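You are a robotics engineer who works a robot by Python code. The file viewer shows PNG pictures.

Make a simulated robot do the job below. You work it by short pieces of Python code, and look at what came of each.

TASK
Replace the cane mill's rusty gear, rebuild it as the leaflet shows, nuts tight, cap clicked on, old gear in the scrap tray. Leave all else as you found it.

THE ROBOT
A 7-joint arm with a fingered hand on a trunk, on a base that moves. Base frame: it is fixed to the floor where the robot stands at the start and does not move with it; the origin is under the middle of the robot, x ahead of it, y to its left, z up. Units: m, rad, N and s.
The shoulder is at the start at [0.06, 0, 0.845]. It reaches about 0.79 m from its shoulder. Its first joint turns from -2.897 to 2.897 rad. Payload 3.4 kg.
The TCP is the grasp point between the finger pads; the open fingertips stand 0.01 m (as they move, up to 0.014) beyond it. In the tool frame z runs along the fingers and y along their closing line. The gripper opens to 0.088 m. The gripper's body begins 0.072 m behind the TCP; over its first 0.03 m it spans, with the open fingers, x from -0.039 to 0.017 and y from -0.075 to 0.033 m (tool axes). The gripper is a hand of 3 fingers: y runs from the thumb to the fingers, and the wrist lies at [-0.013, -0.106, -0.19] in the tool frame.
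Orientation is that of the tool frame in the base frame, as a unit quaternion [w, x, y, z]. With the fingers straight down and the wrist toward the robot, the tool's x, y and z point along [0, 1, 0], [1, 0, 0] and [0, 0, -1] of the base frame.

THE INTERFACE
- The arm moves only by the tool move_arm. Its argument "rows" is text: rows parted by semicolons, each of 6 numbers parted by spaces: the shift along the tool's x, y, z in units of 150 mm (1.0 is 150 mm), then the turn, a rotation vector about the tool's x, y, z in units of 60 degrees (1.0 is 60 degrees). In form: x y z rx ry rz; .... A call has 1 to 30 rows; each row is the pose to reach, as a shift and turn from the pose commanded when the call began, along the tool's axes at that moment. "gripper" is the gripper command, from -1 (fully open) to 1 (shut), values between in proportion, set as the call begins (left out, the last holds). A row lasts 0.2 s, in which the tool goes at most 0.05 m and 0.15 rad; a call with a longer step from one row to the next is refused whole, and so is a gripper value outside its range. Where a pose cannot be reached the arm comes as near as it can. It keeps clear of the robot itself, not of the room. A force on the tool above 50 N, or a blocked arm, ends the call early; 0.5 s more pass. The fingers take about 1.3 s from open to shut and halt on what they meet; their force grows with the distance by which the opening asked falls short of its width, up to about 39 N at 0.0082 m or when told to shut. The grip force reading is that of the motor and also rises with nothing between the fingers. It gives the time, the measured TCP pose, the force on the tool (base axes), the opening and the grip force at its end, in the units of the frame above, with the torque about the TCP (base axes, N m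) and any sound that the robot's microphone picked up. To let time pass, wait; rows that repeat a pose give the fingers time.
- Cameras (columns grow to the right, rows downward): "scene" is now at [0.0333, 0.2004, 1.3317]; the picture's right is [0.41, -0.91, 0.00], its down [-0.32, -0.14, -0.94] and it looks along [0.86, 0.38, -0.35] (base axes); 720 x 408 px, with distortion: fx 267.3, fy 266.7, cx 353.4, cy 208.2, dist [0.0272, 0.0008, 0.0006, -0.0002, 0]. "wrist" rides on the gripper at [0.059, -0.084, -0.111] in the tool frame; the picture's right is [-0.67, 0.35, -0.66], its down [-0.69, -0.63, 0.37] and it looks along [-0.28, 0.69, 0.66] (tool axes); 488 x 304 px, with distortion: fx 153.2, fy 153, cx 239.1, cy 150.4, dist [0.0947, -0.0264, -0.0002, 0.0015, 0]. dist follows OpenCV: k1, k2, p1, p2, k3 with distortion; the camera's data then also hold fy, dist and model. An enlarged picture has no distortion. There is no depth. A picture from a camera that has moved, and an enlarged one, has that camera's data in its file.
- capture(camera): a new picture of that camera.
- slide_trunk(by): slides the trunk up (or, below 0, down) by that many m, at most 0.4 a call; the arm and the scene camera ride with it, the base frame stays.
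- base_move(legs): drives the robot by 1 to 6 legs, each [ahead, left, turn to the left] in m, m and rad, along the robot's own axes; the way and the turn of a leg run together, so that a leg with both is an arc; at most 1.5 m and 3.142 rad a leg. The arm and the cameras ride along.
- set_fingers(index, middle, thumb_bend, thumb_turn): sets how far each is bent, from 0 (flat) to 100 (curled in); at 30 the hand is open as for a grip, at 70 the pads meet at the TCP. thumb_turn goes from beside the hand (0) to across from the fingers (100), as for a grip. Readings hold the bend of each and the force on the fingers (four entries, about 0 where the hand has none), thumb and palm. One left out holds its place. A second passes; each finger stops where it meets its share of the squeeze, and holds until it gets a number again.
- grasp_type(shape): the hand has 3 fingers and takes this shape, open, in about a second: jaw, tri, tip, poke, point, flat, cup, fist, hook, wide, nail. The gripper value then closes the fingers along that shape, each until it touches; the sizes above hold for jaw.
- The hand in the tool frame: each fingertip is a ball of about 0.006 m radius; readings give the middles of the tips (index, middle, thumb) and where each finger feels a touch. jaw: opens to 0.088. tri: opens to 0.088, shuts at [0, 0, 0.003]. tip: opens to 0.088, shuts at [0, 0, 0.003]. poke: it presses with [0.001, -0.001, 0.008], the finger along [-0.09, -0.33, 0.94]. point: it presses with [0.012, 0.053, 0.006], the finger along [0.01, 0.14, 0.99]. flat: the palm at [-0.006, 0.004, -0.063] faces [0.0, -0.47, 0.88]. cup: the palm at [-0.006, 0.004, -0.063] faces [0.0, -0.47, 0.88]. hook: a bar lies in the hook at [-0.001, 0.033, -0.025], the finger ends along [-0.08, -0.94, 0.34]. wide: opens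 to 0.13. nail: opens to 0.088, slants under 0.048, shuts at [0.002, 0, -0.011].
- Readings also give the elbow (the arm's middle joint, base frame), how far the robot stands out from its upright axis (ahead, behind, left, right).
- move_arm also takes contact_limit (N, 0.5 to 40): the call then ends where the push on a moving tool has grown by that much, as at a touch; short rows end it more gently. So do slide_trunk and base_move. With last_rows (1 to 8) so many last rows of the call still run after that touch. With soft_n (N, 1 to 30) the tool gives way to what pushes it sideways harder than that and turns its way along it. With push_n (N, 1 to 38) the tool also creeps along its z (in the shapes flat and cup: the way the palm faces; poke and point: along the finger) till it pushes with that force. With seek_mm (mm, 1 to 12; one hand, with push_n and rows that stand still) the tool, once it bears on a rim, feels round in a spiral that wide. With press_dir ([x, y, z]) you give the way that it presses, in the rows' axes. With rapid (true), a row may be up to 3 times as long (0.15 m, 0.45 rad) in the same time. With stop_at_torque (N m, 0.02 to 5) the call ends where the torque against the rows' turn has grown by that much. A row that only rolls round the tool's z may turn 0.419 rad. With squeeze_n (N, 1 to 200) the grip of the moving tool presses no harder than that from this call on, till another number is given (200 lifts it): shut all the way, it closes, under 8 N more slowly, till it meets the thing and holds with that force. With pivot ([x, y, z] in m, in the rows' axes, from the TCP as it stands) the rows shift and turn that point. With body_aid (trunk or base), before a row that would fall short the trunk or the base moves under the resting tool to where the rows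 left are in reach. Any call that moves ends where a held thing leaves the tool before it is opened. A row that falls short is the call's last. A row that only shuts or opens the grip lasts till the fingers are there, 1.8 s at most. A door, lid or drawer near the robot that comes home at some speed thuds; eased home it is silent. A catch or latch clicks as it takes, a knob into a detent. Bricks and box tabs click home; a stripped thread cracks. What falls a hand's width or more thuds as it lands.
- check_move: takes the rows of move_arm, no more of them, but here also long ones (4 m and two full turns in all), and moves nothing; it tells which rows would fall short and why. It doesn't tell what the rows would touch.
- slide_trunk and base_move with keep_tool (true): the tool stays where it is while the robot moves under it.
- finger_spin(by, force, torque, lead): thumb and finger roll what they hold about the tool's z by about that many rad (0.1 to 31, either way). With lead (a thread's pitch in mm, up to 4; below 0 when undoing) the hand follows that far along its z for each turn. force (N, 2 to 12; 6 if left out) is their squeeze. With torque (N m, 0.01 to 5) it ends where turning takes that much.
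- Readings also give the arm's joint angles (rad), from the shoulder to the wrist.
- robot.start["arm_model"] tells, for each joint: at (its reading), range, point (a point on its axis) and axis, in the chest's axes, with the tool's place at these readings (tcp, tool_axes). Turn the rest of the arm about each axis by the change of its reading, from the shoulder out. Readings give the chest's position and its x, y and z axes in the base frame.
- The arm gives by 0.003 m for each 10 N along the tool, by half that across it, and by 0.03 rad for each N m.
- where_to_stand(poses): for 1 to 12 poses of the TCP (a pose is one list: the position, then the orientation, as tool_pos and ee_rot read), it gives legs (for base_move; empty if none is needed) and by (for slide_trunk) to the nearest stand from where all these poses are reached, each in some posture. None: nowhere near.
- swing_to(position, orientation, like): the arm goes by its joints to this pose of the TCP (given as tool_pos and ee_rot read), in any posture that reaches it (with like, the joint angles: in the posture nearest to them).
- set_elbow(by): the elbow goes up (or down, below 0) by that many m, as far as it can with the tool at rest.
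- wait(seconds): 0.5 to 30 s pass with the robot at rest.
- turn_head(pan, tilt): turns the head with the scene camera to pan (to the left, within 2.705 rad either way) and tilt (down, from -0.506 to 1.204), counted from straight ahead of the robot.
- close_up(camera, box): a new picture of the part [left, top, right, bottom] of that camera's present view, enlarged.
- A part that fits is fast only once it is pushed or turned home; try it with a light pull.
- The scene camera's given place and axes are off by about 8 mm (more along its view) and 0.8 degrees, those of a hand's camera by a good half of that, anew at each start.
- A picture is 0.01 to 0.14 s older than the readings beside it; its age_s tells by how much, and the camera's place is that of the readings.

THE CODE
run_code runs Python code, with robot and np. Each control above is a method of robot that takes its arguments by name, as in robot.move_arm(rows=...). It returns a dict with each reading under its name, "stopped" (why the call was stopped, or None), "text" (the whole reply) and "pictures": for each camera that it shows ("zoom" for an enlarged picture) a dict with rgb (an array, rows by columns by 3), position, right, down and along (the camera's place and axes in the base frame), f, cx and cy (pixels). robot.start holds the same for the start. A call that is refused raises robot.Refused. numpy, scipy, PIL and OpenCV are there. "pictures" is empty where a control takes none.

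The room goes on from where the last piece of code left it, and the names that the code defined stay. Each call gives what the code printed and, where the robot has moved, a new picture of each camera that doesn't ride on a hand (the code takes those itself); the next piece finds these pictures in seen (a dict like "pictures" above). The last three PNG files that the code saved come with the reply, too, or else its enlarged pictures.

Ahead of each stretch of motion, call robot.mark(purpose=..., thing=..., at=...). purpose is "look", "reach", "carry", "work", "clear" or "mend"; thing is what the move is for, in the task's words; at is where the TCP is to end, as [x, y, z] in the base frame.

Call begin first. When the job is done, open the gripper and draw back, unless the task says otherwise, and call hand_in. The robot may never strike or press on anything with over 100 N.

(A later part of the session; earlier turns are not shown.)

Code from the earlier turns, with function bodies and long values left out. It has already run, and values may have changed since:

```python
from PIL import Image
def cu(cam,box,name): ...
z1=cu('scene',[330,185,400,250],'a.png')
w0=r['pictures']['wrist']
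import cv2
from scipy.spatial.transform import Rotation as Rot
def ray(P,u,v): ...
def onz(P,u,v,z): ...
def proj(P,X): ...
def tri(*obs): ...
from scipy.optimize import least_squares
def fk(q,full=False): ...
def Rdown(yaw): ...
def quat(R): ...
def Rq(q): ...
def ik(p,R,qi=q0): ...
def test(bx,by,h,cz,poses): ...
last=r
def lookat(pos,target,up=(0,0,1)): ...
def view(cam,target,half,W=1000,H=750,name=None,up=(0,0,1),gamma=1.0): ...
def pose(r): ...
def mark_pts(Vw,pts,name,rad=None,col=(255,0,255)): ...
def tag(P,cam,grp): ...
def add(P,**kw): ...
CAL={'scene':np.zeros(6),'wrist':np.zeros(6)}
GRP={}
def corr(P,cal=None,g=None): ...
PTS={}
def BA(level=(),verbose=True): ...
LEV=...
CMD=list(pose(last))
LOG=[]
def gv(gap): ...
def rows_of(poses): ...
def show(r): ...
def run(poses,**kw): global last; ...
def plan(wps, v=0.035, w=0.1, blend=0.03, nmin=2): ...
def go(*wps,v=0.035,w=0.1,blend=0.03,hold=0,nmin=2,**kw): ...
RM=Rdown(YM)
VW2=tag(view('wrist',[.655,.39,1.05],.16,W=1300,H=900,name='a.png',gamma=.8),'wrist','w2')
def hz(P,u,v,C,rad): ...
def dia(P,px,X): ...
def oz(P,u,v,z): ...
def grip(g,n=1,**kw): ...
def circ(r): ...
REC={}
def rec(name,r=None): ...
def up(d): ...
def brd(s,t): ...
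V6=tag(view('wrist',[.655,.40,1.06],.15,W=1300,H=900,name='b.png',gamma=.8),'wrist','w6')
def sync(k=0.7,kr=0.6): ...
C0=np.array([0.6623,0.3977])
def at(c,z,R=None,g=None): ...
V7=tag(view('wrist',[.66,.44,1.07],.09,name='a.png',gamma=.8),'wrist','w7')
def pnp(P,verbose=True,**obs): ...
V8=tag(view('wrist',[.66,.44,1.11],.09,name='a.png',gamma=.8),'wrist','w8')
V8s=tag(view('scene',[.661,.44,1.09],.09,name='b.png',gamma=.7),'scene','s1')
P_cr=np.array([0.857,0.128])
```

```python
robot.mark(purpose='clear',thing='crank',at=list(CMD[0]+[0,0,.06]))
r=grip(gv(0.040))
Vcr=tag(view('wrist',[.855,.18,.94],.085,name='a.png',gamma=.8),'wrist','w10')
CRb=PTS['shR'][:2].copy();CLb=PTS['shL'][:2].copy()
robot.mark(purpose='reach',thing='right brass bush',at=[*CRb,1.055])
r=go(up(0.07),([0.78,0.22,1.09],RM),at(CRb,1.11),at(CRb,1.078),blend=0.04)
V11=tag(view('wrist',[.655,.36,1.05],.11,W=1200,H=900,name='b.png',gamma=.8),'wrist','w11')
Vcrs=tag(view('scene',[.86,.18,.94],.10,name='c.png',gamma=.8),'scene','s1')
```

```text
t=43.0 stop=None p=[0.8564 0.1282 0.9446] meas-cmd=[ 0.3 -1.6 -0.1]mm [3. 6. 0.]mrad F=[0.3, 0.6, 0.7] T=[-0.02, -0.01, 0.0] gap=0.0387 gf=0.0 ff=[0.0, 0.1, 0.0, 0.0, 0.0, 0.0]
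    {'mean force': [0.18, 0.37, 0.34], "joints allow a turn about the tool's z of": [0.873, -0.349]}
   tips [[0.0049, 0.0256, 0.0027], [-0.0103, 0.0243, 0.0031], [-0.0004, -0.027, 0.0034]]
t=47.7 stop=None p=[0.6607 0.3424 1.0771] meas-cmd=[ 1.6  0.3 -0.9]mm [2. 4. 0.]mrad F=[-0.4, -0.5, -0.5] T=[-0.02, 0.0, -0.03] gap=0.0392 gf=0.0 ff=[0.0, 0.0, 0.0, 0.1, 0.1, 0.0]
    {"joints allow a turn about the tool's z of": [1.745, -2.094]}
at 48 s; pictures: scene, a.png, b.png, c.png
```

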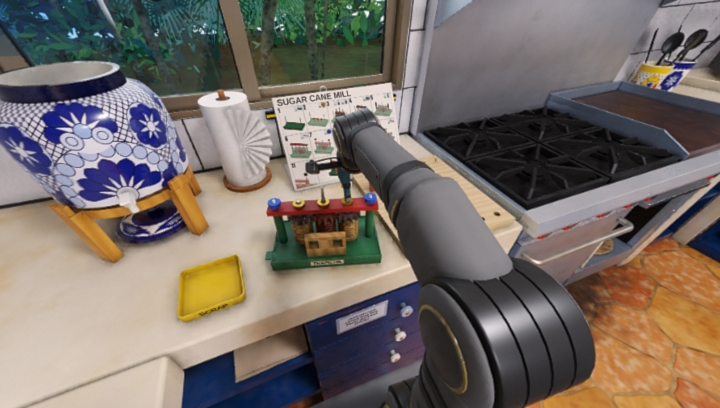

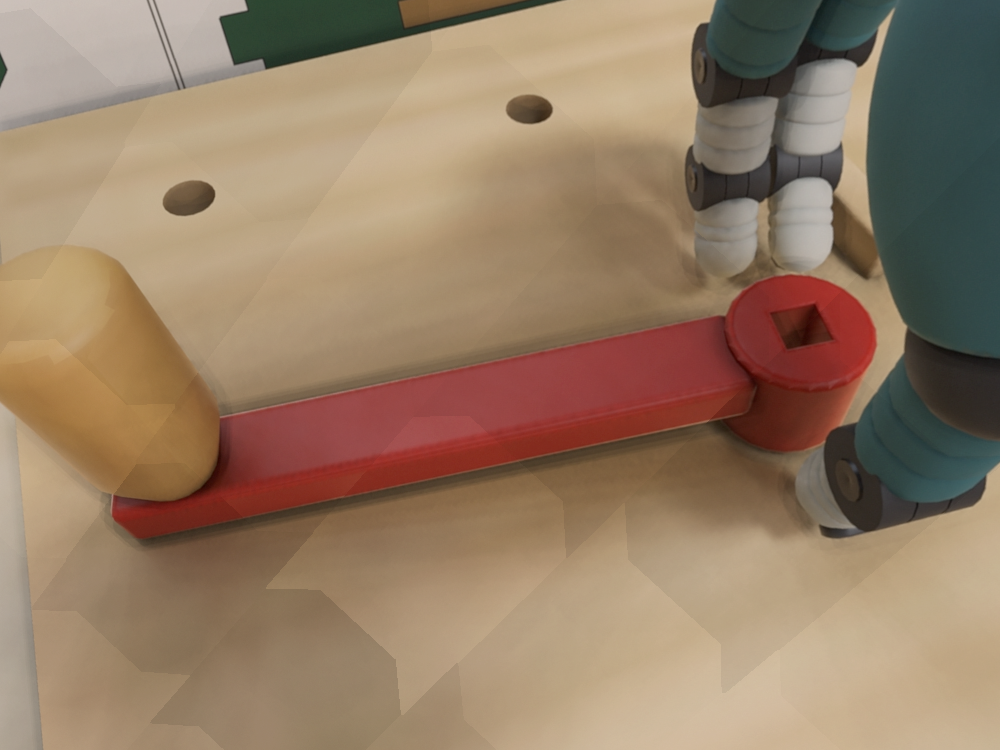

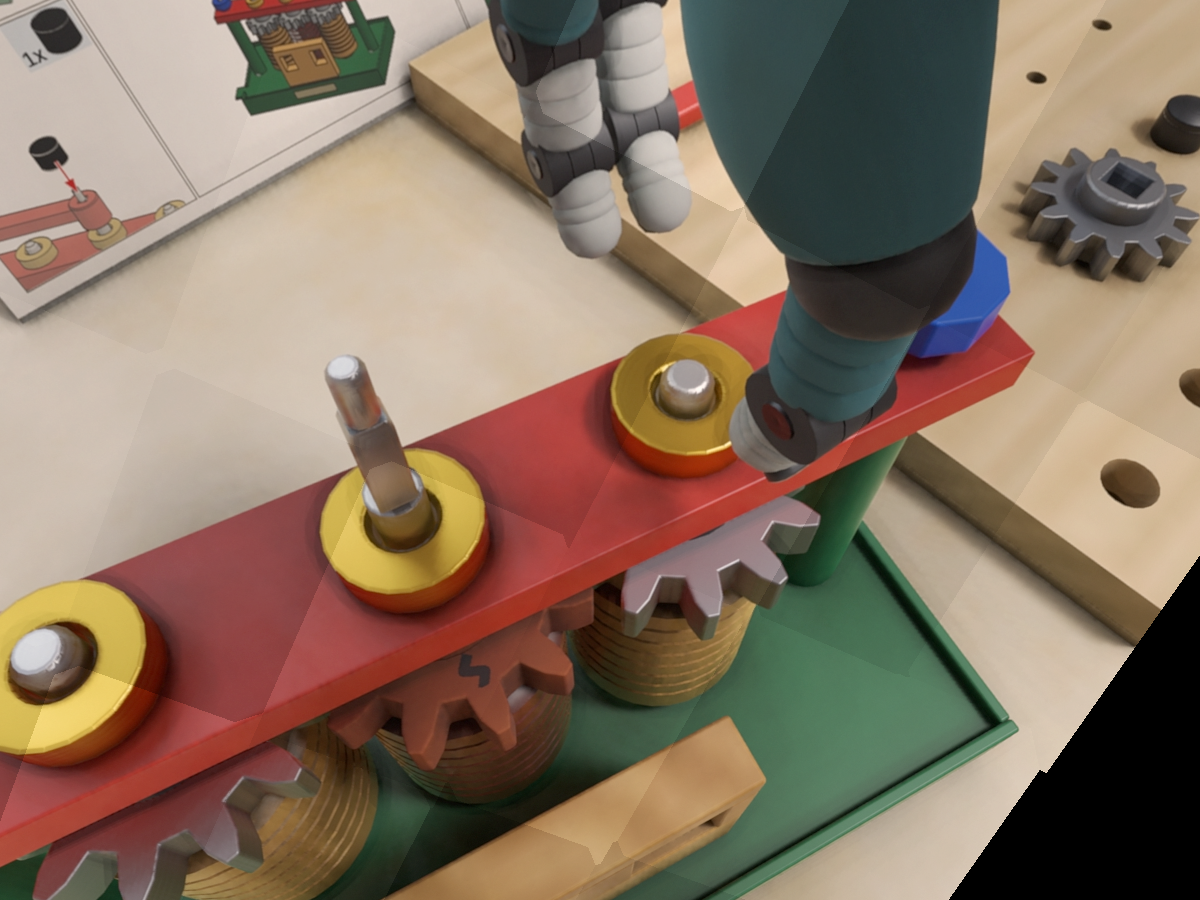

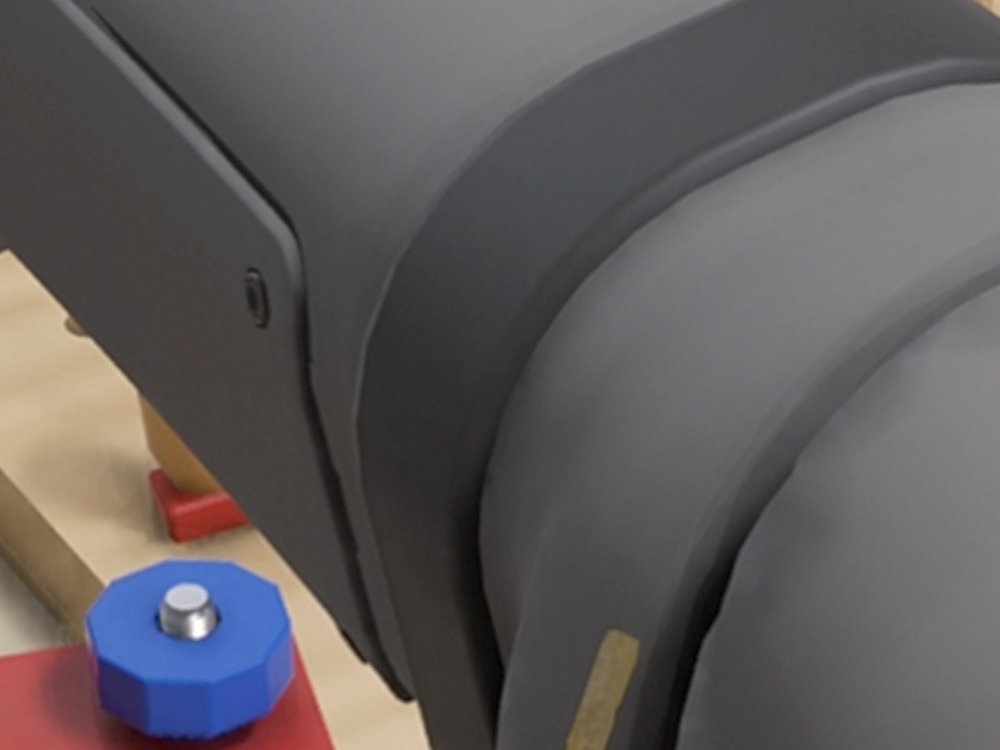

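```python
add(V11,pin=(343,367),shR=(687,376),shL=(36,652),brFR=(1035,352),rimFR=(1019,729),fpBR=(729,716),fpFR=(767,779),h1=(1130,483),bdBL=(409,63))
add(Vcr,hb1=(188,198),hb2=(529,108))
BA(LEV,verbose=False);print(CAL,GRP['w11']*1000,{k:PTS[k] for k in('pin','shR','shL','studR','studL','h1','h2','h3')})
print('bush centre',oz(V11,686,394,1.0533))
sync()
r=go(at(CRb,1.0548),v=0.008,contact_limit=4)
r=grip(1,n=2,squeeze_n=12)
rec('bushR_on')
V=tag(view('wrist',[*CRb,1.05],.04,name='a.png',gamma=.8),'wrist','w12')
```

```text
{'scene': array([ 0.0063,  0.0055, -0.0143,  0.0087, -0.0003,  0.0075]), 'wrist': array([ 0.0011, -0.0017,  0.0003,  0.0047,  0.0006, -0.0005])} [ 0.0251  0.0401  0.1101 -0.4744  0.4044 -0.5157] {'pin': array([0.6623, 0.3972, 1.0959]), 'shR': array([0.6587, 0.341 , 1.0587]), 'shL': array([0.6665, 0.455 , 1.0588]), 'studR': array([0.6547, 0.2864, 1.065 ]), 'studL': array([0.6698, 0.5095, 1.0651]), 'h1': array([0.6195, 0.1733, 0.9269]), 'h2': array([0.6322, 0.1187, 0.9269]), 'h3': array([0.6449, 0.0643, 0.9268])}
bush centre [0.6585 0.3409 1.0533]
t=49.2 stop=None p=[0.659  0.3419 1.0542] meas-cmd=[-0.1 -0.2 -0.6]mm [3. 6. 0.]mrad F=[0.5, 0.8, -0.1] T=[-0.03, -0.01, -0.01] gap=0.0392 gf=0.0 ff=[0.0, 0.0, 0.1, 0.0, 0.0, 0.0]
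    {"joints allow a turn about the tool's z of": [1.92, -2.269]}
t=51.0 stop=None p=[0.659  0.3421 1.0544] meas-cmd=[-0.1 -0.  -0.4]mm [2. 4. 0.]mrad F=[0.1, -0.1, 0.9] T=[-0.01, 0.02, -0.01] gap=0.0223 gf=12.1 ff=[7.5, 2.8, 0.0, 0.0, 9.8, 0.1]
    {'mean force': [0.82, 0.16, 0.56], 'touch': [[0.0048, 0.0132, 0.0033], [-0.0073, 0.0139, 0.0032], [-0.0002, -0.0129, 0.0018]], "joints allow a turn about the tool's z of": [1.92, -2.269]}
   tips [[0.0052, 0.0146, 0.0037], [-0.0097, 0.0177, 0.0023], [0.0002, -0.0168, 0.0019]]
bushR_on centre in tool [-0.002  0.001] rad 0.014 world [0.6598 0.3401 1.0516]
at 51 s; pictures: scene, a.png
```

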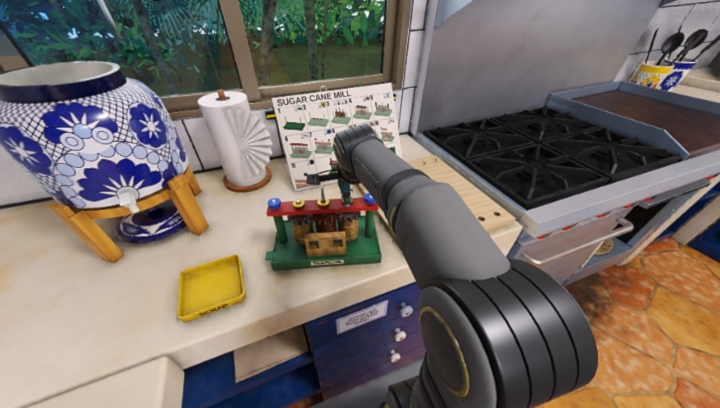

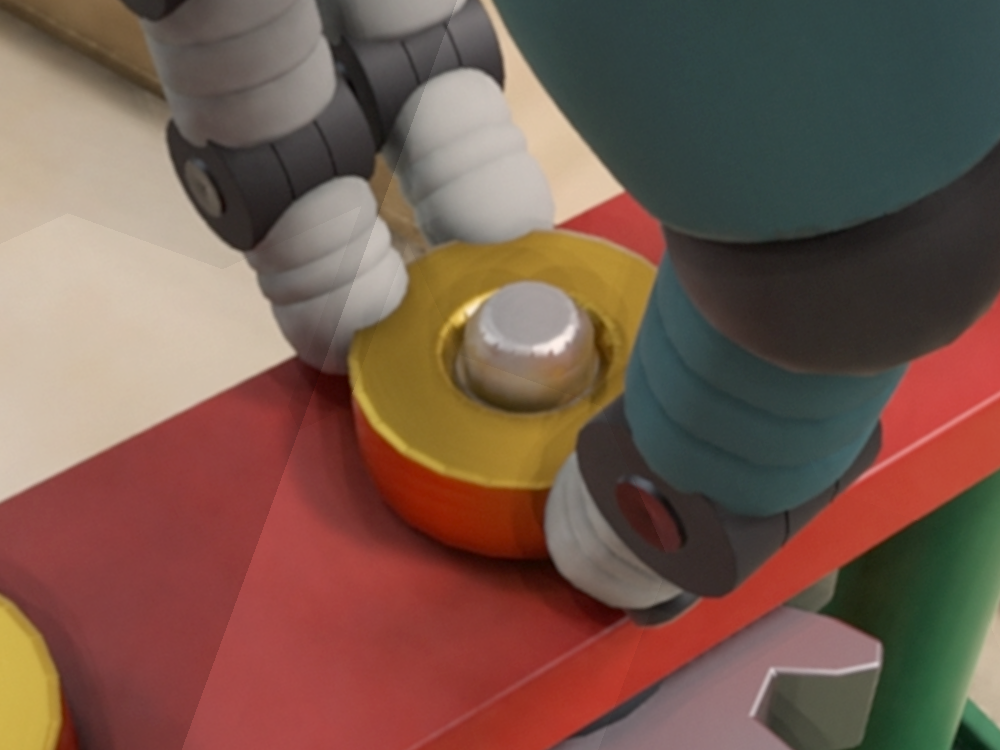

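```python
REC['bushR_on']['V']=V
robot.mark(purpose='carry',thing='right brass bush to a hole of the parts board',at=[*PTS['h3'][:2],0.936])
r=go(up(0.04),v=0.008,contact_limit=8)
V=tag(view('wrist',[*CRb,1.075],.05,name='a.png',gamma=.8),'wrist','w13')
Vs=tag(view('scene',[*CRb,1.07],.05,name='b.png',gamma=.8),'scene','s1')
```

```text
t=53.3 stop=None p=[0.6596 0.3421 1.0952] meas-cmd=[ 0.5 -0.   0.4]mm [-3. -3.  0.]mrad F=[-0.2, -0.7, -1.3] T=[0.01, 0.02, -0.02] gap=0.022 gf=11.7 ff=[6.6, 2.9, 0.0, 0.0, 9.3, 0.1]
    {'touch': [[0.0043, 0.012, 0.0027], [-0.0063, 0.0135, 0.0034], [0.0, -0.0133, 0.0019]], "joints allow a turn about the tool's z of": [1.571, -1.92]}
at 53 s; pictures: scene, a.png, b.png
```

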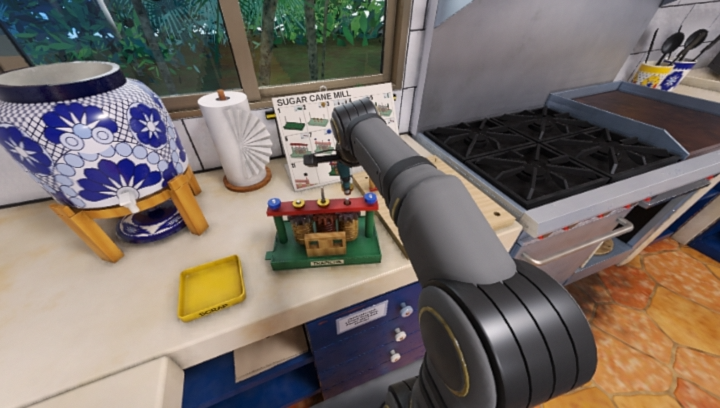

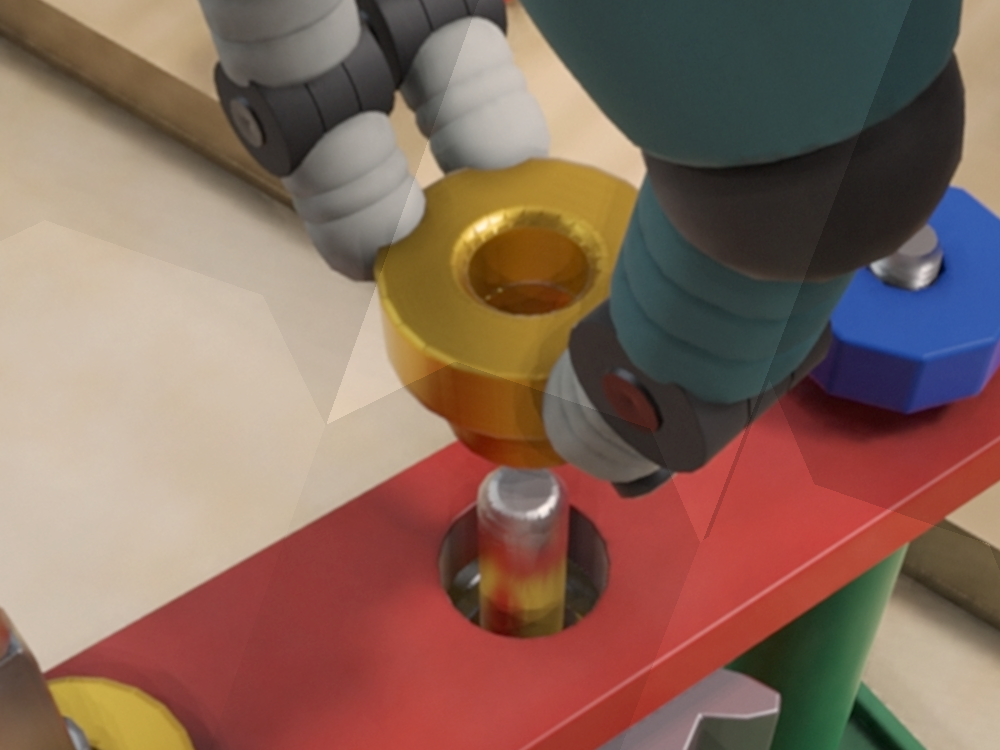

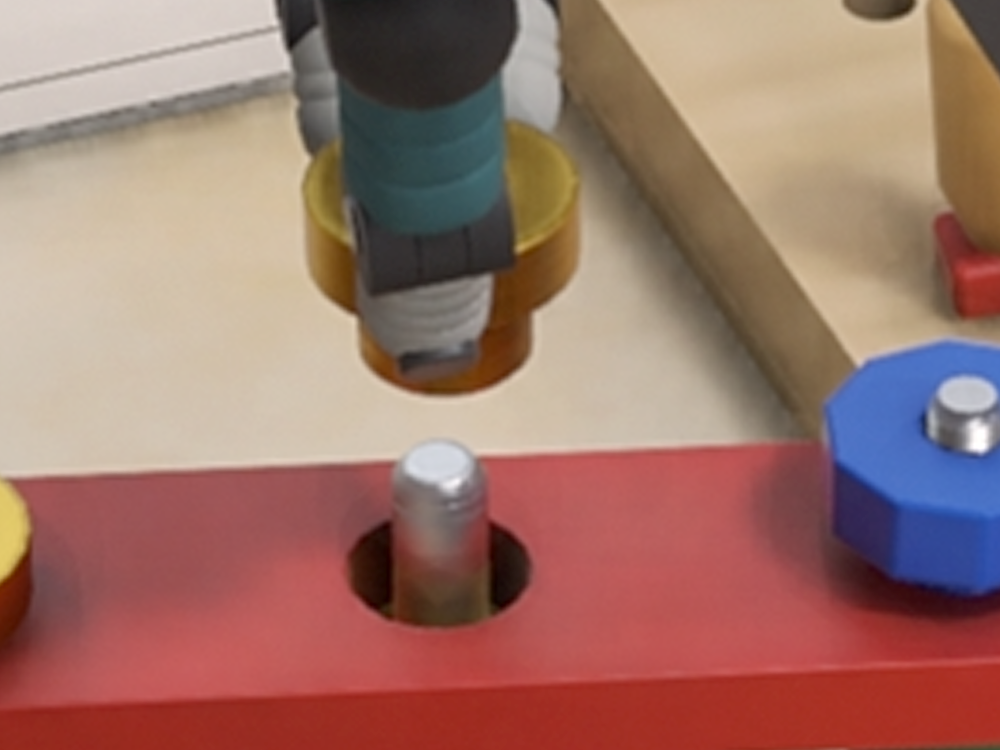

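```python
from scipy.ndimage import map_coordinates,gaussian_filter
def projN(Q,X):
    D=X-Q['position'];z=D@Q['along'];return np.c_[Q['f']*(D@Q['right'])/z+Q['cx'],Q['f']*(D@Q['down'])/z+Q['cy']]
def cpts(c,rad,P,ang,n=None):
    # ang 0 = toward the camera (picture bottom), 90 = picture right
    f=(P['position']-c)[:2];f=np.r_[f/np.linalg.norm(f),0];s=np.cross([0,0,1],f)
    if n is not None:
        s=s-n*(s@n);s/=np.linalg.norm(s);f=np.cross(s,n)
    a=np.radians(ang);return c+rad*(np.cos(a)[:,None]*f+np.sin(a)[:,None]*s)
def fitc(P,c,rad,arcs=((0,360),),win=10,free='xyr',draw=None,sig=1.5):
    Q=corr(P);img=gaussian_filter(P['rgb'].astype(float),(sig,sig,0))
    ang=np.concatenate([np.arange(a,b,3.) for a,b in arcs]);x=np.r_[c,rad].astype(float);idx=['xyzr'.index(k) for k in free]
    for w in (win,max(4,win*.6),4):
        uv=projN(Q,cpts(x[:3],x[3],Q,ang));uv2=projN(Q,cpts(x[:3],x[3],Q,ang+.5));t=uv2-uv;nn=np.c_[t[:,1],-t[:,0]];nn/=np.linalg.norm(nn,axis=1)[:,None]
        s=np.arange(-w,w+.01,.25);S=uv[:,None]+s[None,:,None]*nn[:,None]
        pr=np.stack([map_coordinates(img[...,k],[S[...,1],S[...,0]],order=1) for k in range(3)],-1)
        g=np.linalg.norm(np.gradient(pr,axis=1),axis=-1);E=uv+s[g.argmax(1)][:,None]*nn
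        def f(y):
            xx=x.copy();xx[idx]=y;return ((projN(Q,cpts(xx[:3],xx[3],Q,ang))-E)*nn).sum(1)
        so=least_squares(f,x[idx],loss='cauchy',f_scale=1.0,x_scale=.001);x[idx]=so.x
    if draw is not None:
        for u,v in E: cv2.circle(draw,(int(round(u)),int(round(v))),1,(0,255,0),-1)
        drawc(draw,P,x[:3],x[3])
    print('  circle',x[:3].round(4),'dia',round(2*x[3],4),'med res px',round(float(np.median(abs(so.fun))),2))
    return x
def drawc(im,P,c,rad,col=(255,0,255)):
    Q=corr(P);uv=projN(Q,cpts(np.array(c,float),rad,Q,np.arange(0,361,5.)))
    cv2.polylines(im,[np.round(uv*16).astype(np.int32)],False,col,1,cv2.LINE_AA,4)
def save(im,n): Image.fromarray(im).save(n)
def tool_of(P):
    # tool pose that goes with this wrist picture (corrected by its group)
    g=GRP.get(P['grp'],np.zeros(6));Rg=Rot.from_rotvec(g[3:]).as_matrix()
    R=Rg@P['Rc']@RCT.T;return np.array(P['position'])+g[:3]-R@PCT,R
RCT=Rot.from_matrix([Rq(robot.start['ee_rot']).T@np.array([w0['right'],w0['down'],w0['along']]).T,pose(last)[1].T@V['Rc']]).mean().as_matrix()
PCT=pose(last)[1].T@(V['position']-pose(last)[0]);print(PCT,Rq(robot.start['ee_rot']).T@(w0['position']-robot.start['tool_pos']))
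im=V['rgb'].copy()
hb=fitc(V,[*oz(V,524,568,1.0453)],.0095,arcs=((-150,150),),draw=im)
p,R=tool_of(V)
c=oz(V,529,266,p[2]-.0011)
fb=fitc(V,c,.014,arcs=((-95,-5),(140,165),(195,215)),free='xy',draw=im)
fb2=fitc(V,c,.0066,free='xyr',draw=im)
print('in tool',R.T@(fb[:3]-p),R.T@(fb2[:3]-p))
save(im,'a.png')
V0=REC['bushR_on']['V'];im=V0['rgb'].copy();p0,R0=tool_of(V0)
f0=fitc(V0,oz(V0,529,350,1.0533),.014,arcs=((-95,-5),(140,165),(195,215)),free='xy',draw=im);print(R0.T@(f0[:3]-p0));save(im,'b.png')
```

```text
[ 0.0581 -0.0844 -0.1105] [ 0.0588 -0.0842 -0.1119]
  circle [0.6577 0.3411 1.0453] dia 0.0194 med res px 0.5
  circle [0.659  0.3401 1.094 ] dia 0.028 med res px 1.2
  circle [0.6594 0.3402 1.094 ] dia 0.0132 med res px 1.42
in tool [-0.0019 -0.0002  0.0011] [-0.0017  0.0003  0.0011]
  circle [0.6609 0.3395 1.0533] dia 0.028 med res px 0.79
[-0.0023  0.001   0.0023]
at 53 s; pictures: a.png, b.png
```

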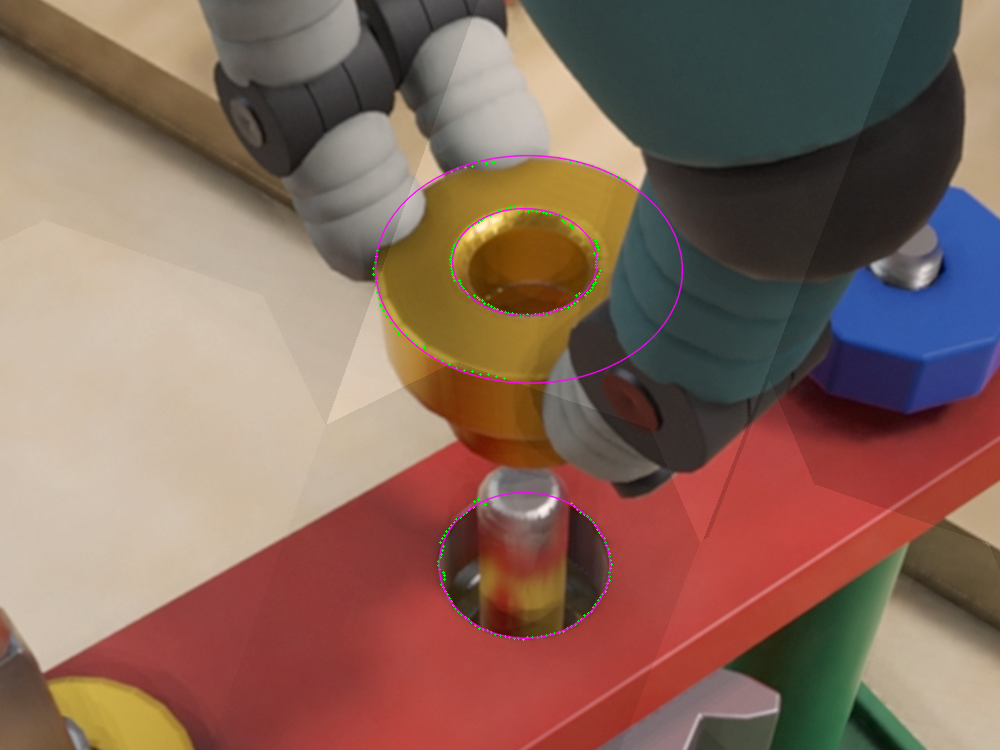

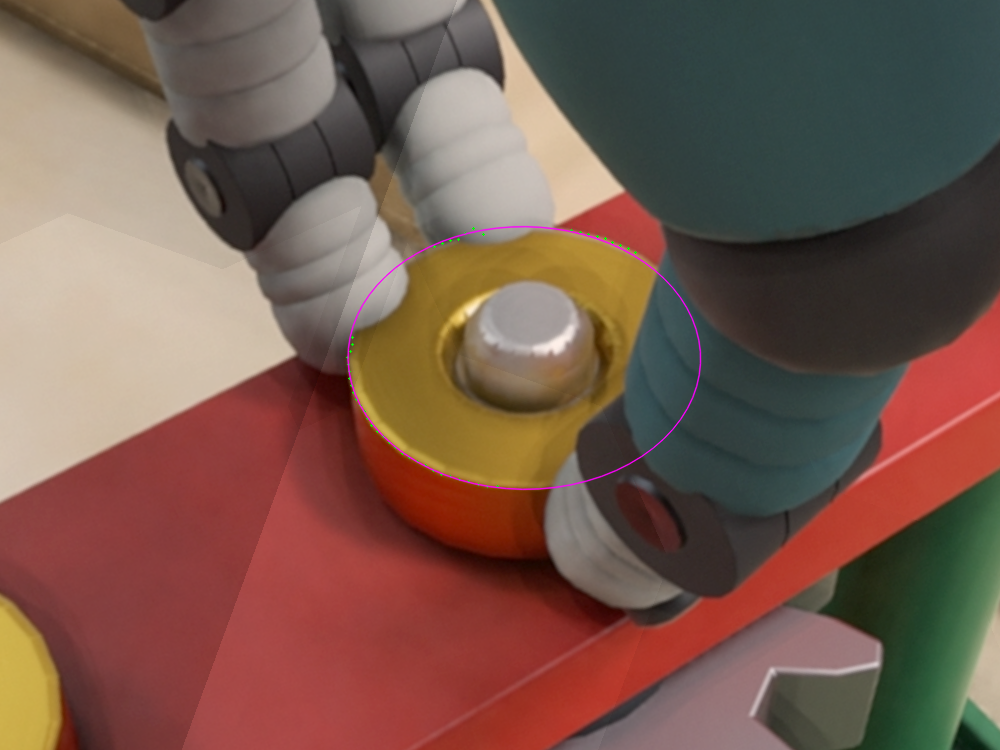

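```python
PCT=np.array([0.0586,-0.0842,-0.1112])
HOLE={'bR':hb[:3]}
GB=(-0.0018,0.0002)
H3=PTS['h3'][:2]
r=go(([0.657,0.32,1.108],RM),([0.648,0.19,1.10],RM),at(H3,1.01,g=GB),at(H3,0.971,g=GB),blend=0.04)
nv=[20]
def wv(target,half,name=None,**kw):
    nv[0]+=1
    return tag(view('wrist',target,half,name=name,gamma=kw.pop('gamma',.8),**kw),'wrist',f'w{nv[0]}')
def sv(target,half,name=None,**kw):
    return tag(view('scene',target,half,name=name,gamma=kw.pop('gamma',.8),**kw),'scene','s1')
def held_bush(V,im,zt=0.0011):
    p,R=tool_of(V);c=p+R@[-.0018,.0002,zt]
    a=fitc(V,c,.014,arcs=((-95,-5),(140,165),(195,215)),free='xy',draw=im,win=14)
    b=fitc(V,a[:3],.0066,free='xyr',draw=im)
    print('  in tool',R.T@(a[:3]-p),R.T@(b[:3]-p));return (a[:3]+b[:3])/2
V=wv([*H3,.95],.05);im=V['rgb'].copy()
fb=held_bush(V,im)
h=fitc(V,[*H3,.9266],.0096,arcs=((-130,130),),draw=im,win=20)
h_=fitc(V,h[:3],.0097,arcs=((-130,130),),free='xyz')
print('offset hole-bush mm',(h[:2]-fb[:2])*1000,'tool',tool_of(V)[0]);save(im,'a.png')
```

```text
t=56.6 stop=None p=[0.643  0.0652 0.9742] meas-cmd=[-1.8 -0.9  3.2]mm [-3. -3.  0.]mrad F=[-0.2, 0.5, -0.1] T=[0.01, -0.02, -0.02] gap=0.0225 gf=11.8 ff=[7.5, 4.0, 0.0, 0.1, 10.7, 0.1]
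    {'touch': [[0.0036, 0.012, 0.0033], [-0.0081, 0.0134, 0.0024], [0.0, -0.0126, 0.0019]], "joints allow a turn about the tool's z of": [0.349, -1.745]}
  circle [0.6452 0.0627 0.9714] dia 0.028 med res px 1.02
  circle [0.6456 0.063  0.9714] dia 0.013 med res px 1.43
  in tool [-0.0019  0.0004  0.0011] [-0.0016  0.0008  0.0011]
  circle [0.6455 0.0641 0.9266] dia 0.0194 med res px 0.26
  circle [0.6454 0.0642 0.9267] dia 0.0194 med res px 0.26
offset hole-bush mm [0.0716 1.2409] tool [0.6449 0.0647 0.9725]
at 57 s; pictures: scene, a.png
```

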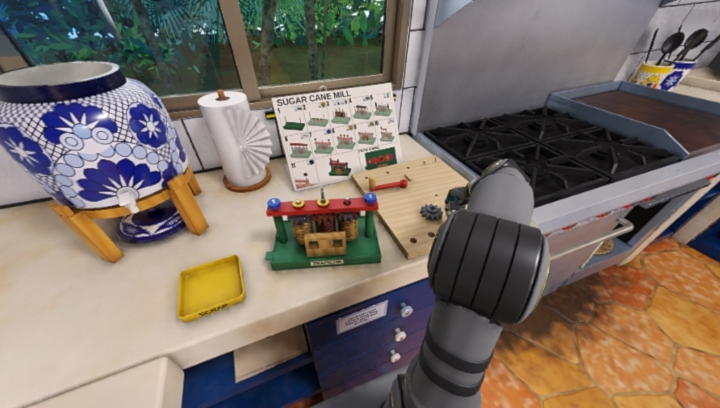

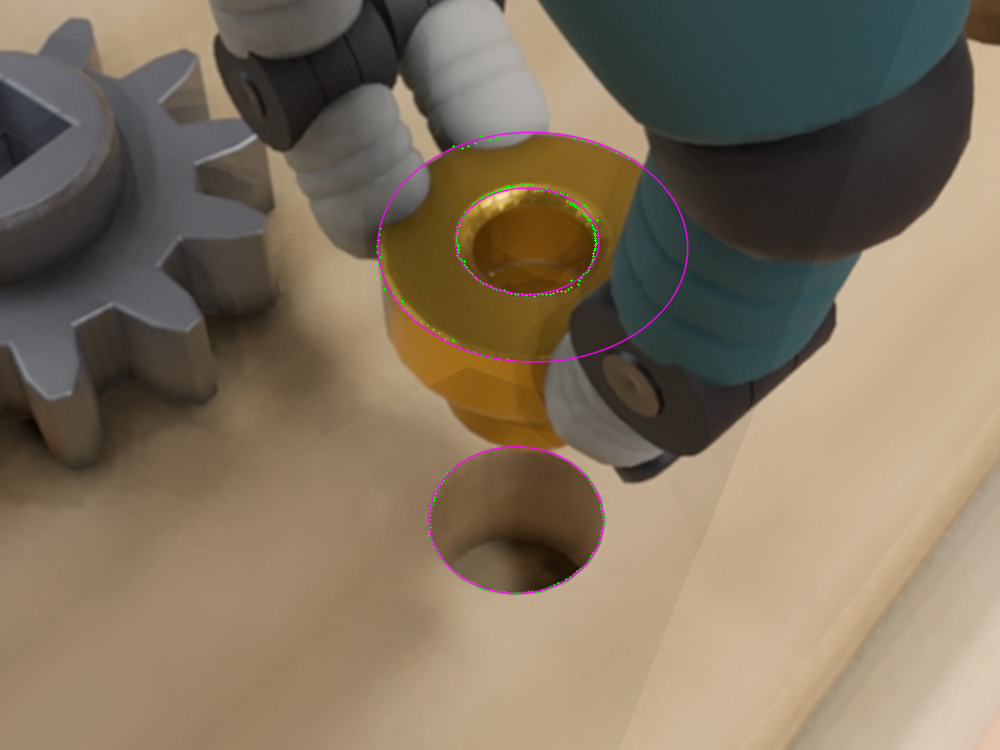

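```python
def rel(dx,dy,dz): return (CMD[0]+[dx,dy,dz],CMD[1])
r=go(rel(.0004,.001,-.019),v=0.01)
r=go(up(-0.021),v=0.005,contact_limit=3)
V=wv([*H3,.935],.04,'a.png')
```

```text
t=57.7 stop=None p=[0.6468 0.0653 0.9542] meas-cmd=[ 1.6 -1.8  2.2]mm [-3. -3.  0.]mrad F=[0.3, 0.0, -0.3] T=[-0.02, 0.01, 0.03] gap=0.0225 gf=11.5 ff=[7.4, 4.0, 0.0, 0.1, 10.7, 0.0]
    {'touch': [[0.0054, 0.0118, 0.0028], [-0.0079, 0.0129, 0.0024], [0.0, -0.0128, 0.0017]], "joints allow a turn about the tool's z of": [0.349, -1.745]}
t=59.7 stop=stopped in row 6: the force on the tool changed by as much as was asked; the commanded pose now lies on the row's line, as far along as the tool got p=[0.646  0.0666 0.9361] meas-cmd=[ 0.8 -0.5  5.1]mm [-3. -3.  0.]mrad F=[0.1, 0.2, 0.4] T=[0.0, 0.04, 0.0] gap=0.0225 gf=12.0 ff=[7.6, 4.0, 0.0, 0.1, 12.0, 0.0]
    {'touch': [[0.004, 0.0122, 0.0028], [-0.0078, 0.013, 0.0034], [0.0, -0.0135, 0.003]], "joints allow a turn about the tool's z of": [0.349, -1.92], 'stopped in row 6': "the force on the tool changed by as much as was asked; the commanded pose now lies on the row's line, as far along as the tool got"}
at 60 s; pictures: scene, a.png
```

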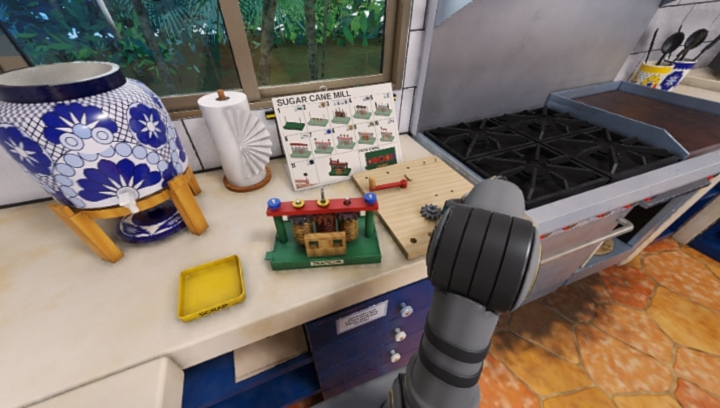

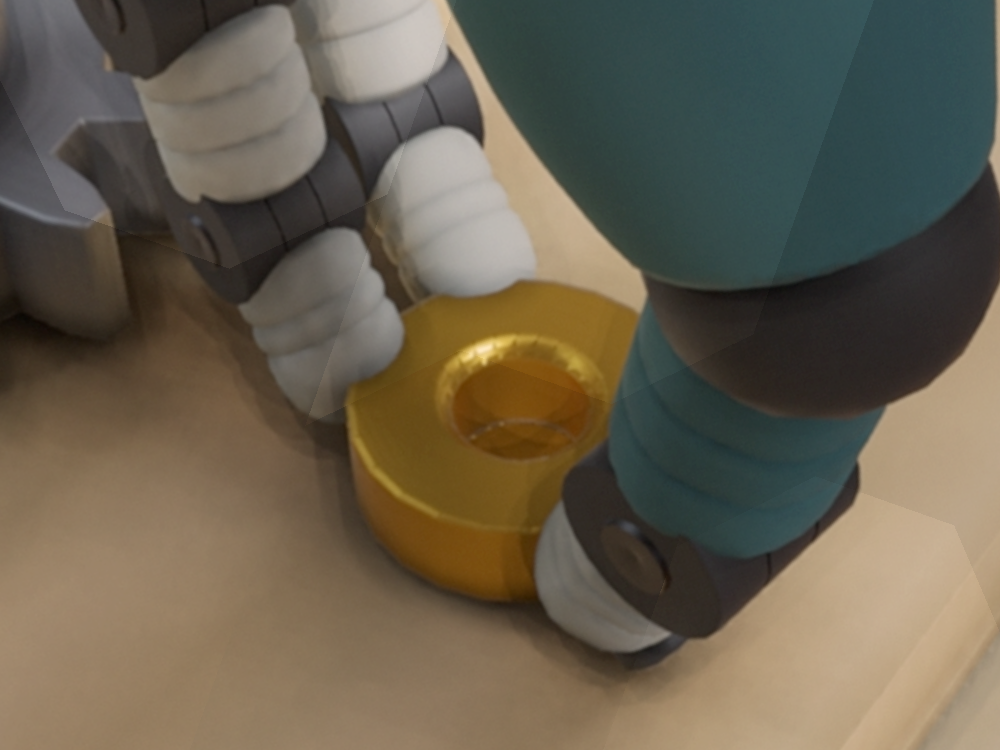

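```python
for (pc,Rc_),r in LOG:
    p,R=pose(r);print(r['time_s'],r['ee_rot'],np.round(Rot.from_matrix(R@RM.T).as_rotvec()*1000,1),np.round((p-pc)*1000,1))
for P in (VW2,V6,V7,V8,V11,V0,V): print(P['grp'],np.round(Rot.from_matrix(P['Rc']@RCT.T@RM.T).as_rotvec()*1000,1),tool_of(P)[0])
```

```text
9.6 [-0.001, 0.732, 0.681, -0.002] [-1.3  4.3 -4.2] [1.9 0.5 0.8]
11.1 [0.003, 0.728, 0.685, 0.001] [-3.  -5.6  7.2] [-1.1  1.  -0.4]
13.0 [0.003, 0.728, 0.685, 0.001] [-3.  -5.6  7.2] [-0.6 -0.1 -1.1]
14.4 [0.003, 0.728, 0.685, 0.001] [-3.  -5.6  7.2] [-1.4 -0.3  1.4]
19.0 [0.002, 0.731, 0.682, 0.001] [-1.6 -4.2 -1.3] [ 0.7  1.3 -1.6]
20.9 [0.001, 0.731, 0.682, 0.002] [ 1.3 -4.3 -1.3] [0.2 1.9 3.2]
22.6 [0.001, 0.731, 0.682, 0.0] [-1.5 -1.4 -1.3] [ 0.   0.  -0.5]
27.4 [0.002, 0.731, 0.682, 0.001] [-1.6 -4.2 -1.3] [-1.3 -2.1  0.8]
28.5 [0.002, 0.731, 0.682, 0.001] [-1.6 -4.2 -1.3] [-0.1 -2.   2. ]
30.4 [0.002, 0.731, 0.682, 0.001] [-1.6 -4.2 -1.3] [ 0.  -2.1  1.7]
32.7 [0.002, 0.731, 0.682, 0.0] [-2.9 -2.7 -1.3] [ 0.4  0.2 -0.5]
37.2 [0.0, 0.728, 0.686, 0.003] [ 4.1 -4.4  8.6] [ 2.3  0.6 -0.3]
39.7 [-0.002, 0.731, 0.683, -0.001] [1.6 4.2 0.1] [ 1.1  0.1 -0.3]
41.6 [-0.003, 0.731, 0.683, -0.001] [3.  5.6 0.1] [-1.   0.6  5.7]
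43.0 [-0.003, 0.731, 0.683, -0.001] [3.  5.6 0.1] [ 0.3 -1.6 -0.1]
47.7 [-0.002, 0.731, 0.683, -0.001] [1.6 4.2 0.1] [ 1.6  0.3 -0.9]
49.2 [-0.003, 0.731, 0.683, -0.001] [3.  5.6 0.1] [-0.1 -0.2 -0.6]
51.0 [-0.002, 0.731, 0.683, -0.001] [1.6 4.2 0.1] [-0.1 -0.  -0.4]
53.3 [0.002, 0.731, 0.683, 0.0] [-2.9 -2.7  0.1] [ 0.5 -0.   0.4]
56.6 [0.002, 0.731, 0.683, 0.0] [-2.9 -2.7  0.1] [-1.8 -0.9  3.2]
57.7 [0.002, 0.731, 0.683, 0.0] [-2.9 -2.7  0.1] [ 1.6 -1.8  2.2]
59.7 [0.002, 0.731, 0.683, 0.0] [-2.9 -2.7  0.1] [ 0.8 -0.5  5.1]
w2 [-1.9  3.1 -0.7] [0.6624 0.3952 1.1502]
w6 [-2.4 -5.5  0.6] [0.6611 0.3964 1.1123]
w7 [-2.1 -3.7  2.5] [0.6633 0.396  1.0803]
w8 [-3.4 -4.2  0.7] [0.6631 0.3976 1.1207]
w11 [5.8 2.9 0.9] [0.6614 0.3407 1.0774]
w12 [4.3 2.9 0.4] [0.6597 0.3413 1.0549]
w22 [-5.2 -2.9 -0.5] [0.6459 0.0657 0.9346]
at 60 s; pictures: none, as the robot has not moved
```

```python
CMD[0]=np.array([0.6456,0.0660,0.9355])
def meas():
    P=robot.capture(camera='wrist')['pictures']['wrist']
    R=np.array([P['right'],P['down'],P['along']]).T@RCT.T
    return 0.6*(np.array(P['position'])-R@PCT)+0.4*pose(last)[0],R
def run(poses,**kw):
    global last
    start=(CMD[0].copy(),CMD[1].copy())
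    r=robot.move_arm(rows=rows_of(poses),**kw);last=r;LOG.append((poses[-1],r))
    CMD[0],CMD[1]=np.array(poses[-1][0],float),poses[-1][1]
    pm,Rm=meas()
    if r['stopped']:
        ps=[start]+list(poses);best=None
        for (a,Ra),(b,Rb) in zip(ps[:-1],ps[1:]):
            dr=Rot.from_matrix(Rb@Ra.T).as_rotvec()
            for t in np.linspace(0,1,21):
                q=a+t*(np.array(b)-a);Rt=Rot.from_rotvec(t*dr).as_matrix()@Ra
                e=np.linalg.norm(q-pm)+.15*Rot.from_matrix(Rt@Rm.T).magnitude()
                if best is None or e<best[0]:best=(e,q,Rt)
        CMD[0],CMD[1]=best[1],best[2]
    elif 'push_n' in kw or 'soft_n' in kw: CMD[0]=pm
    e=Rot.from_matrix(Rm@CMD[1].T).as_rotvec()
    print(f"t={r['time_s']} p={pm} d={np.round((pm-CMD[0])*1000,1)}mm {np.round(e*1000)}mrad F={r.get('mean force',r['force'])} T={r['ft_torque']} gap={r['finger_gap']} gf={r['gripper_force']} ff={r['finger forces']}")
    if r['stopped']:print('   STOP',r['stopped'])
    for k,v in r.items():
        if k not in STD and not k.startswith('stopped'):print('   ',k,v)
    extra=[l for l in r['text'].split('\n') if l.split(':')[0] not in r]
    if extra: print('   TEXT',extra)
    return r
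STD={'text','time_s','tool_pos','ee_rot','force','mean force','ft_torque','finger_gap','gripper_force','shape','bend','finger forces','fingertips','joint angles','elbow','trunk travel left (down, up)','robot x, y, heading','stands out','chest position','chest axes','head pan, tilt','pictures',"joints allow a turn about the tool's z of"}
def sync(k=0.7):
    CMD[0]=CMD[0]+k*(meas()[0]-CMD[0])
def grip(g,n=1,**kw): return run([(CMD[0].copy(),CMD[1])]*n,gripper=g,**kw)
rec('bushR_park')
robot.mark(purpose='clear',thing='right brass bush',at=list(CMD[0]+[0,0,.06]))
r=grip(gv(0.038))
Vp=wv([*H3,.935],.04,'a.png')
C0=np.array([0.6624,0.3978])
robot.mark(purpose='reach',thing='middle brass bush',at=[*C0,1.055])
r=go(up(0.07),([0.65,0.20,1.115],RM),at(C0,1.135,g=GB),at(C0,1.108,g=GB),blend=0.04)
V=wv([*C0,1.07],.07,'b.png')
```

```text
bushR_park centre in tool [-0.0027  0.0001] rad 0.0139 world [0.6459 0.0638 0.933 ]
t=61.1 p=[0.6457 0.066  0.9352] d=[ 0.1  0.  -0.3]mm [-5. -4. -1.]mrad F=[0.14, -0.04, 0.64] T=[0.02, -0.01, -0.02] gap=0.0392 gf=0.0 ff=[1.3, 0.0, 0.0, 0.0, 0.0, 0.1]
    touch [[0.0091, 0.0262, 0.0103], None, None]
t=65.2 p=[0.6624 0.4    1.1063] d=[ 0.1  0.4 -1.7]mm [-6. -2.  2.]mrad F=[0.1, -0.2, 0.0] T=[0.01, -0.02, 0.0] gap=0.0386 gf=0.0 ff=[0.0, 0.1, 0.0, 0.0, 0.1, 0.1]
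at 65 s; pictures: scene, a.png, b.png
```

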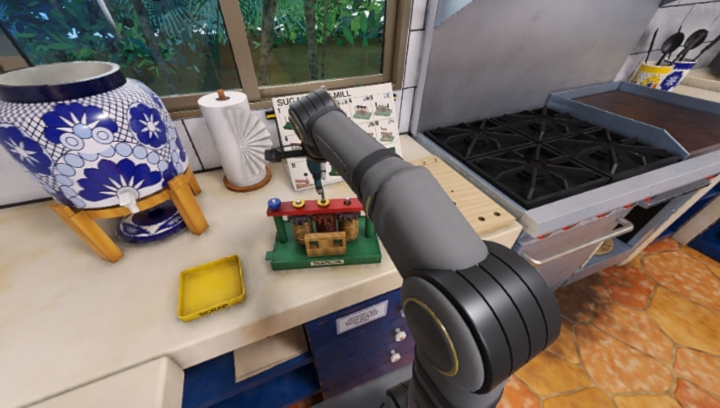

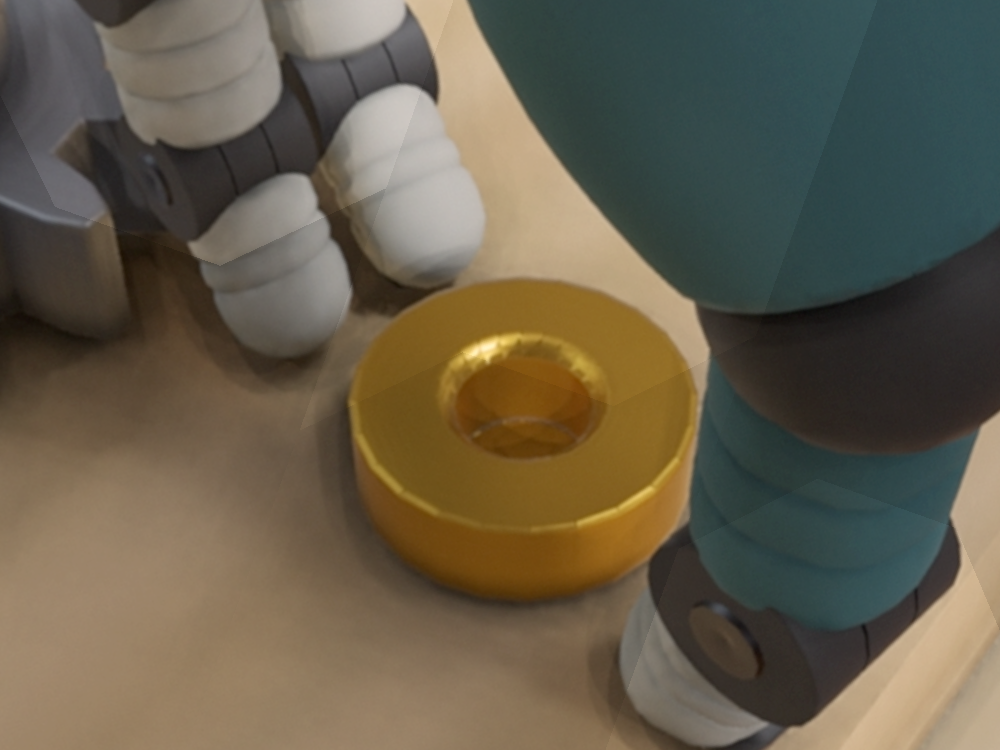

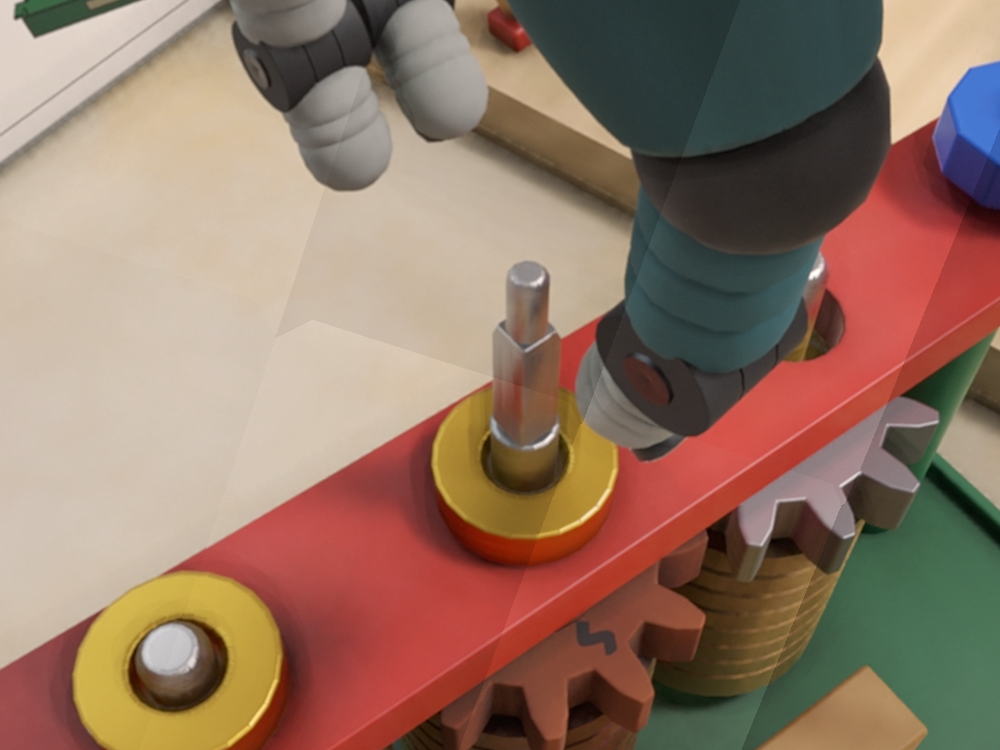

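```python
im=V['rgb'].copy();f=fitc(V,[*C0,1.0533],.0138,arcs=((-150,80),),free='xyr',draw=im,win=20)
im=Vp['rgb'].copy();fp=fitc(Vp,[*H3,.9346],.0138,free='xyr',draw=im,win=20);print(tool_of(Vp)[0])
sync()
r=go(at(C0,1.0548,g=GB),v=0.01,contact_limit=4)
r=grip(1,n=2,squeeze_n=12)
rec('bushC_on')
V=wv([*C0,1.07],.06,'a.png');REC['bushC_on']['V']=V
if not r['stopped'] and 0.019<r['finger_gap']<0.026:
    robot.mark(purpose='carry',thing='middle brass bush to a hole of the parts board',at=[*PTS['h2'][:2],0.936])
    r=go(up(0.075),v=0.01,contact_limit=8)
    V=wv([*C0,1.095],.06,'b.png')
    Vs=sv([*C0,1.09],.06,'c.png')
```

```text
circle [0.6608 0.397  1.0533] dia 0.028 med res px 0.37
  circle [0.6454 0.064  0.9346] dia 0.0278 med res px 0.69
[0.6457 0.0657 0.9345]
t=67.8 p=[0.6623 0.4003 1.0551] d=[-0.   0.7  0.3]mm [-3. -1.  2.]mrad F=[0.3, -0.4, 0.9] T=[0.01, -0.01, 0.0] gap=0.0386 gf=0.1 ff=[0.0, 0.0, 0.0, 0.0, 0.0, 0.0]
t=69.7 p=[0.6625 0.4007 1.055 ] d=[0.2 1.  0.2]mm [-3. -1.  2.]mrad F=[0.24, 0.16, 0.14] T=[-0.03, -0.02, -0.02] gap=0.0216 gf=12.0 ff=[5.9, 4.5, 0.0, 0.0, 9.9, 0.0]
    touch [[0.0035, 0.011, 0.0034], [-0.0089, 0.0117, 0.0026], [0.0, -0.0145, 0.0017]]
bushC_on centre in tool [-0.0034 -0.001 ] rad 0.0139 world [0.661  0.3966 1.0531]
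t=73.4 p=[0.6611 0.3998 1.1299] d=[-1.2  0.2  0.1]mm [-4. -3.  2.]mrad F=[-0.7, 0.3, 0.2] T=[-0.03, 0.0, 0.03] gap=0.0209 gf=11.8 ff=[5.4, 4.4, 0.0, 0.0, 10.3, 0.0]
    touch [[0.0037, 0.0098, 0.003], [-0.0098, 0.0122, 0.0032], [-0.0004, -0.0144, 0.0019]]
at 73 s; pictures: scene, a.png, b.png, c.png
```

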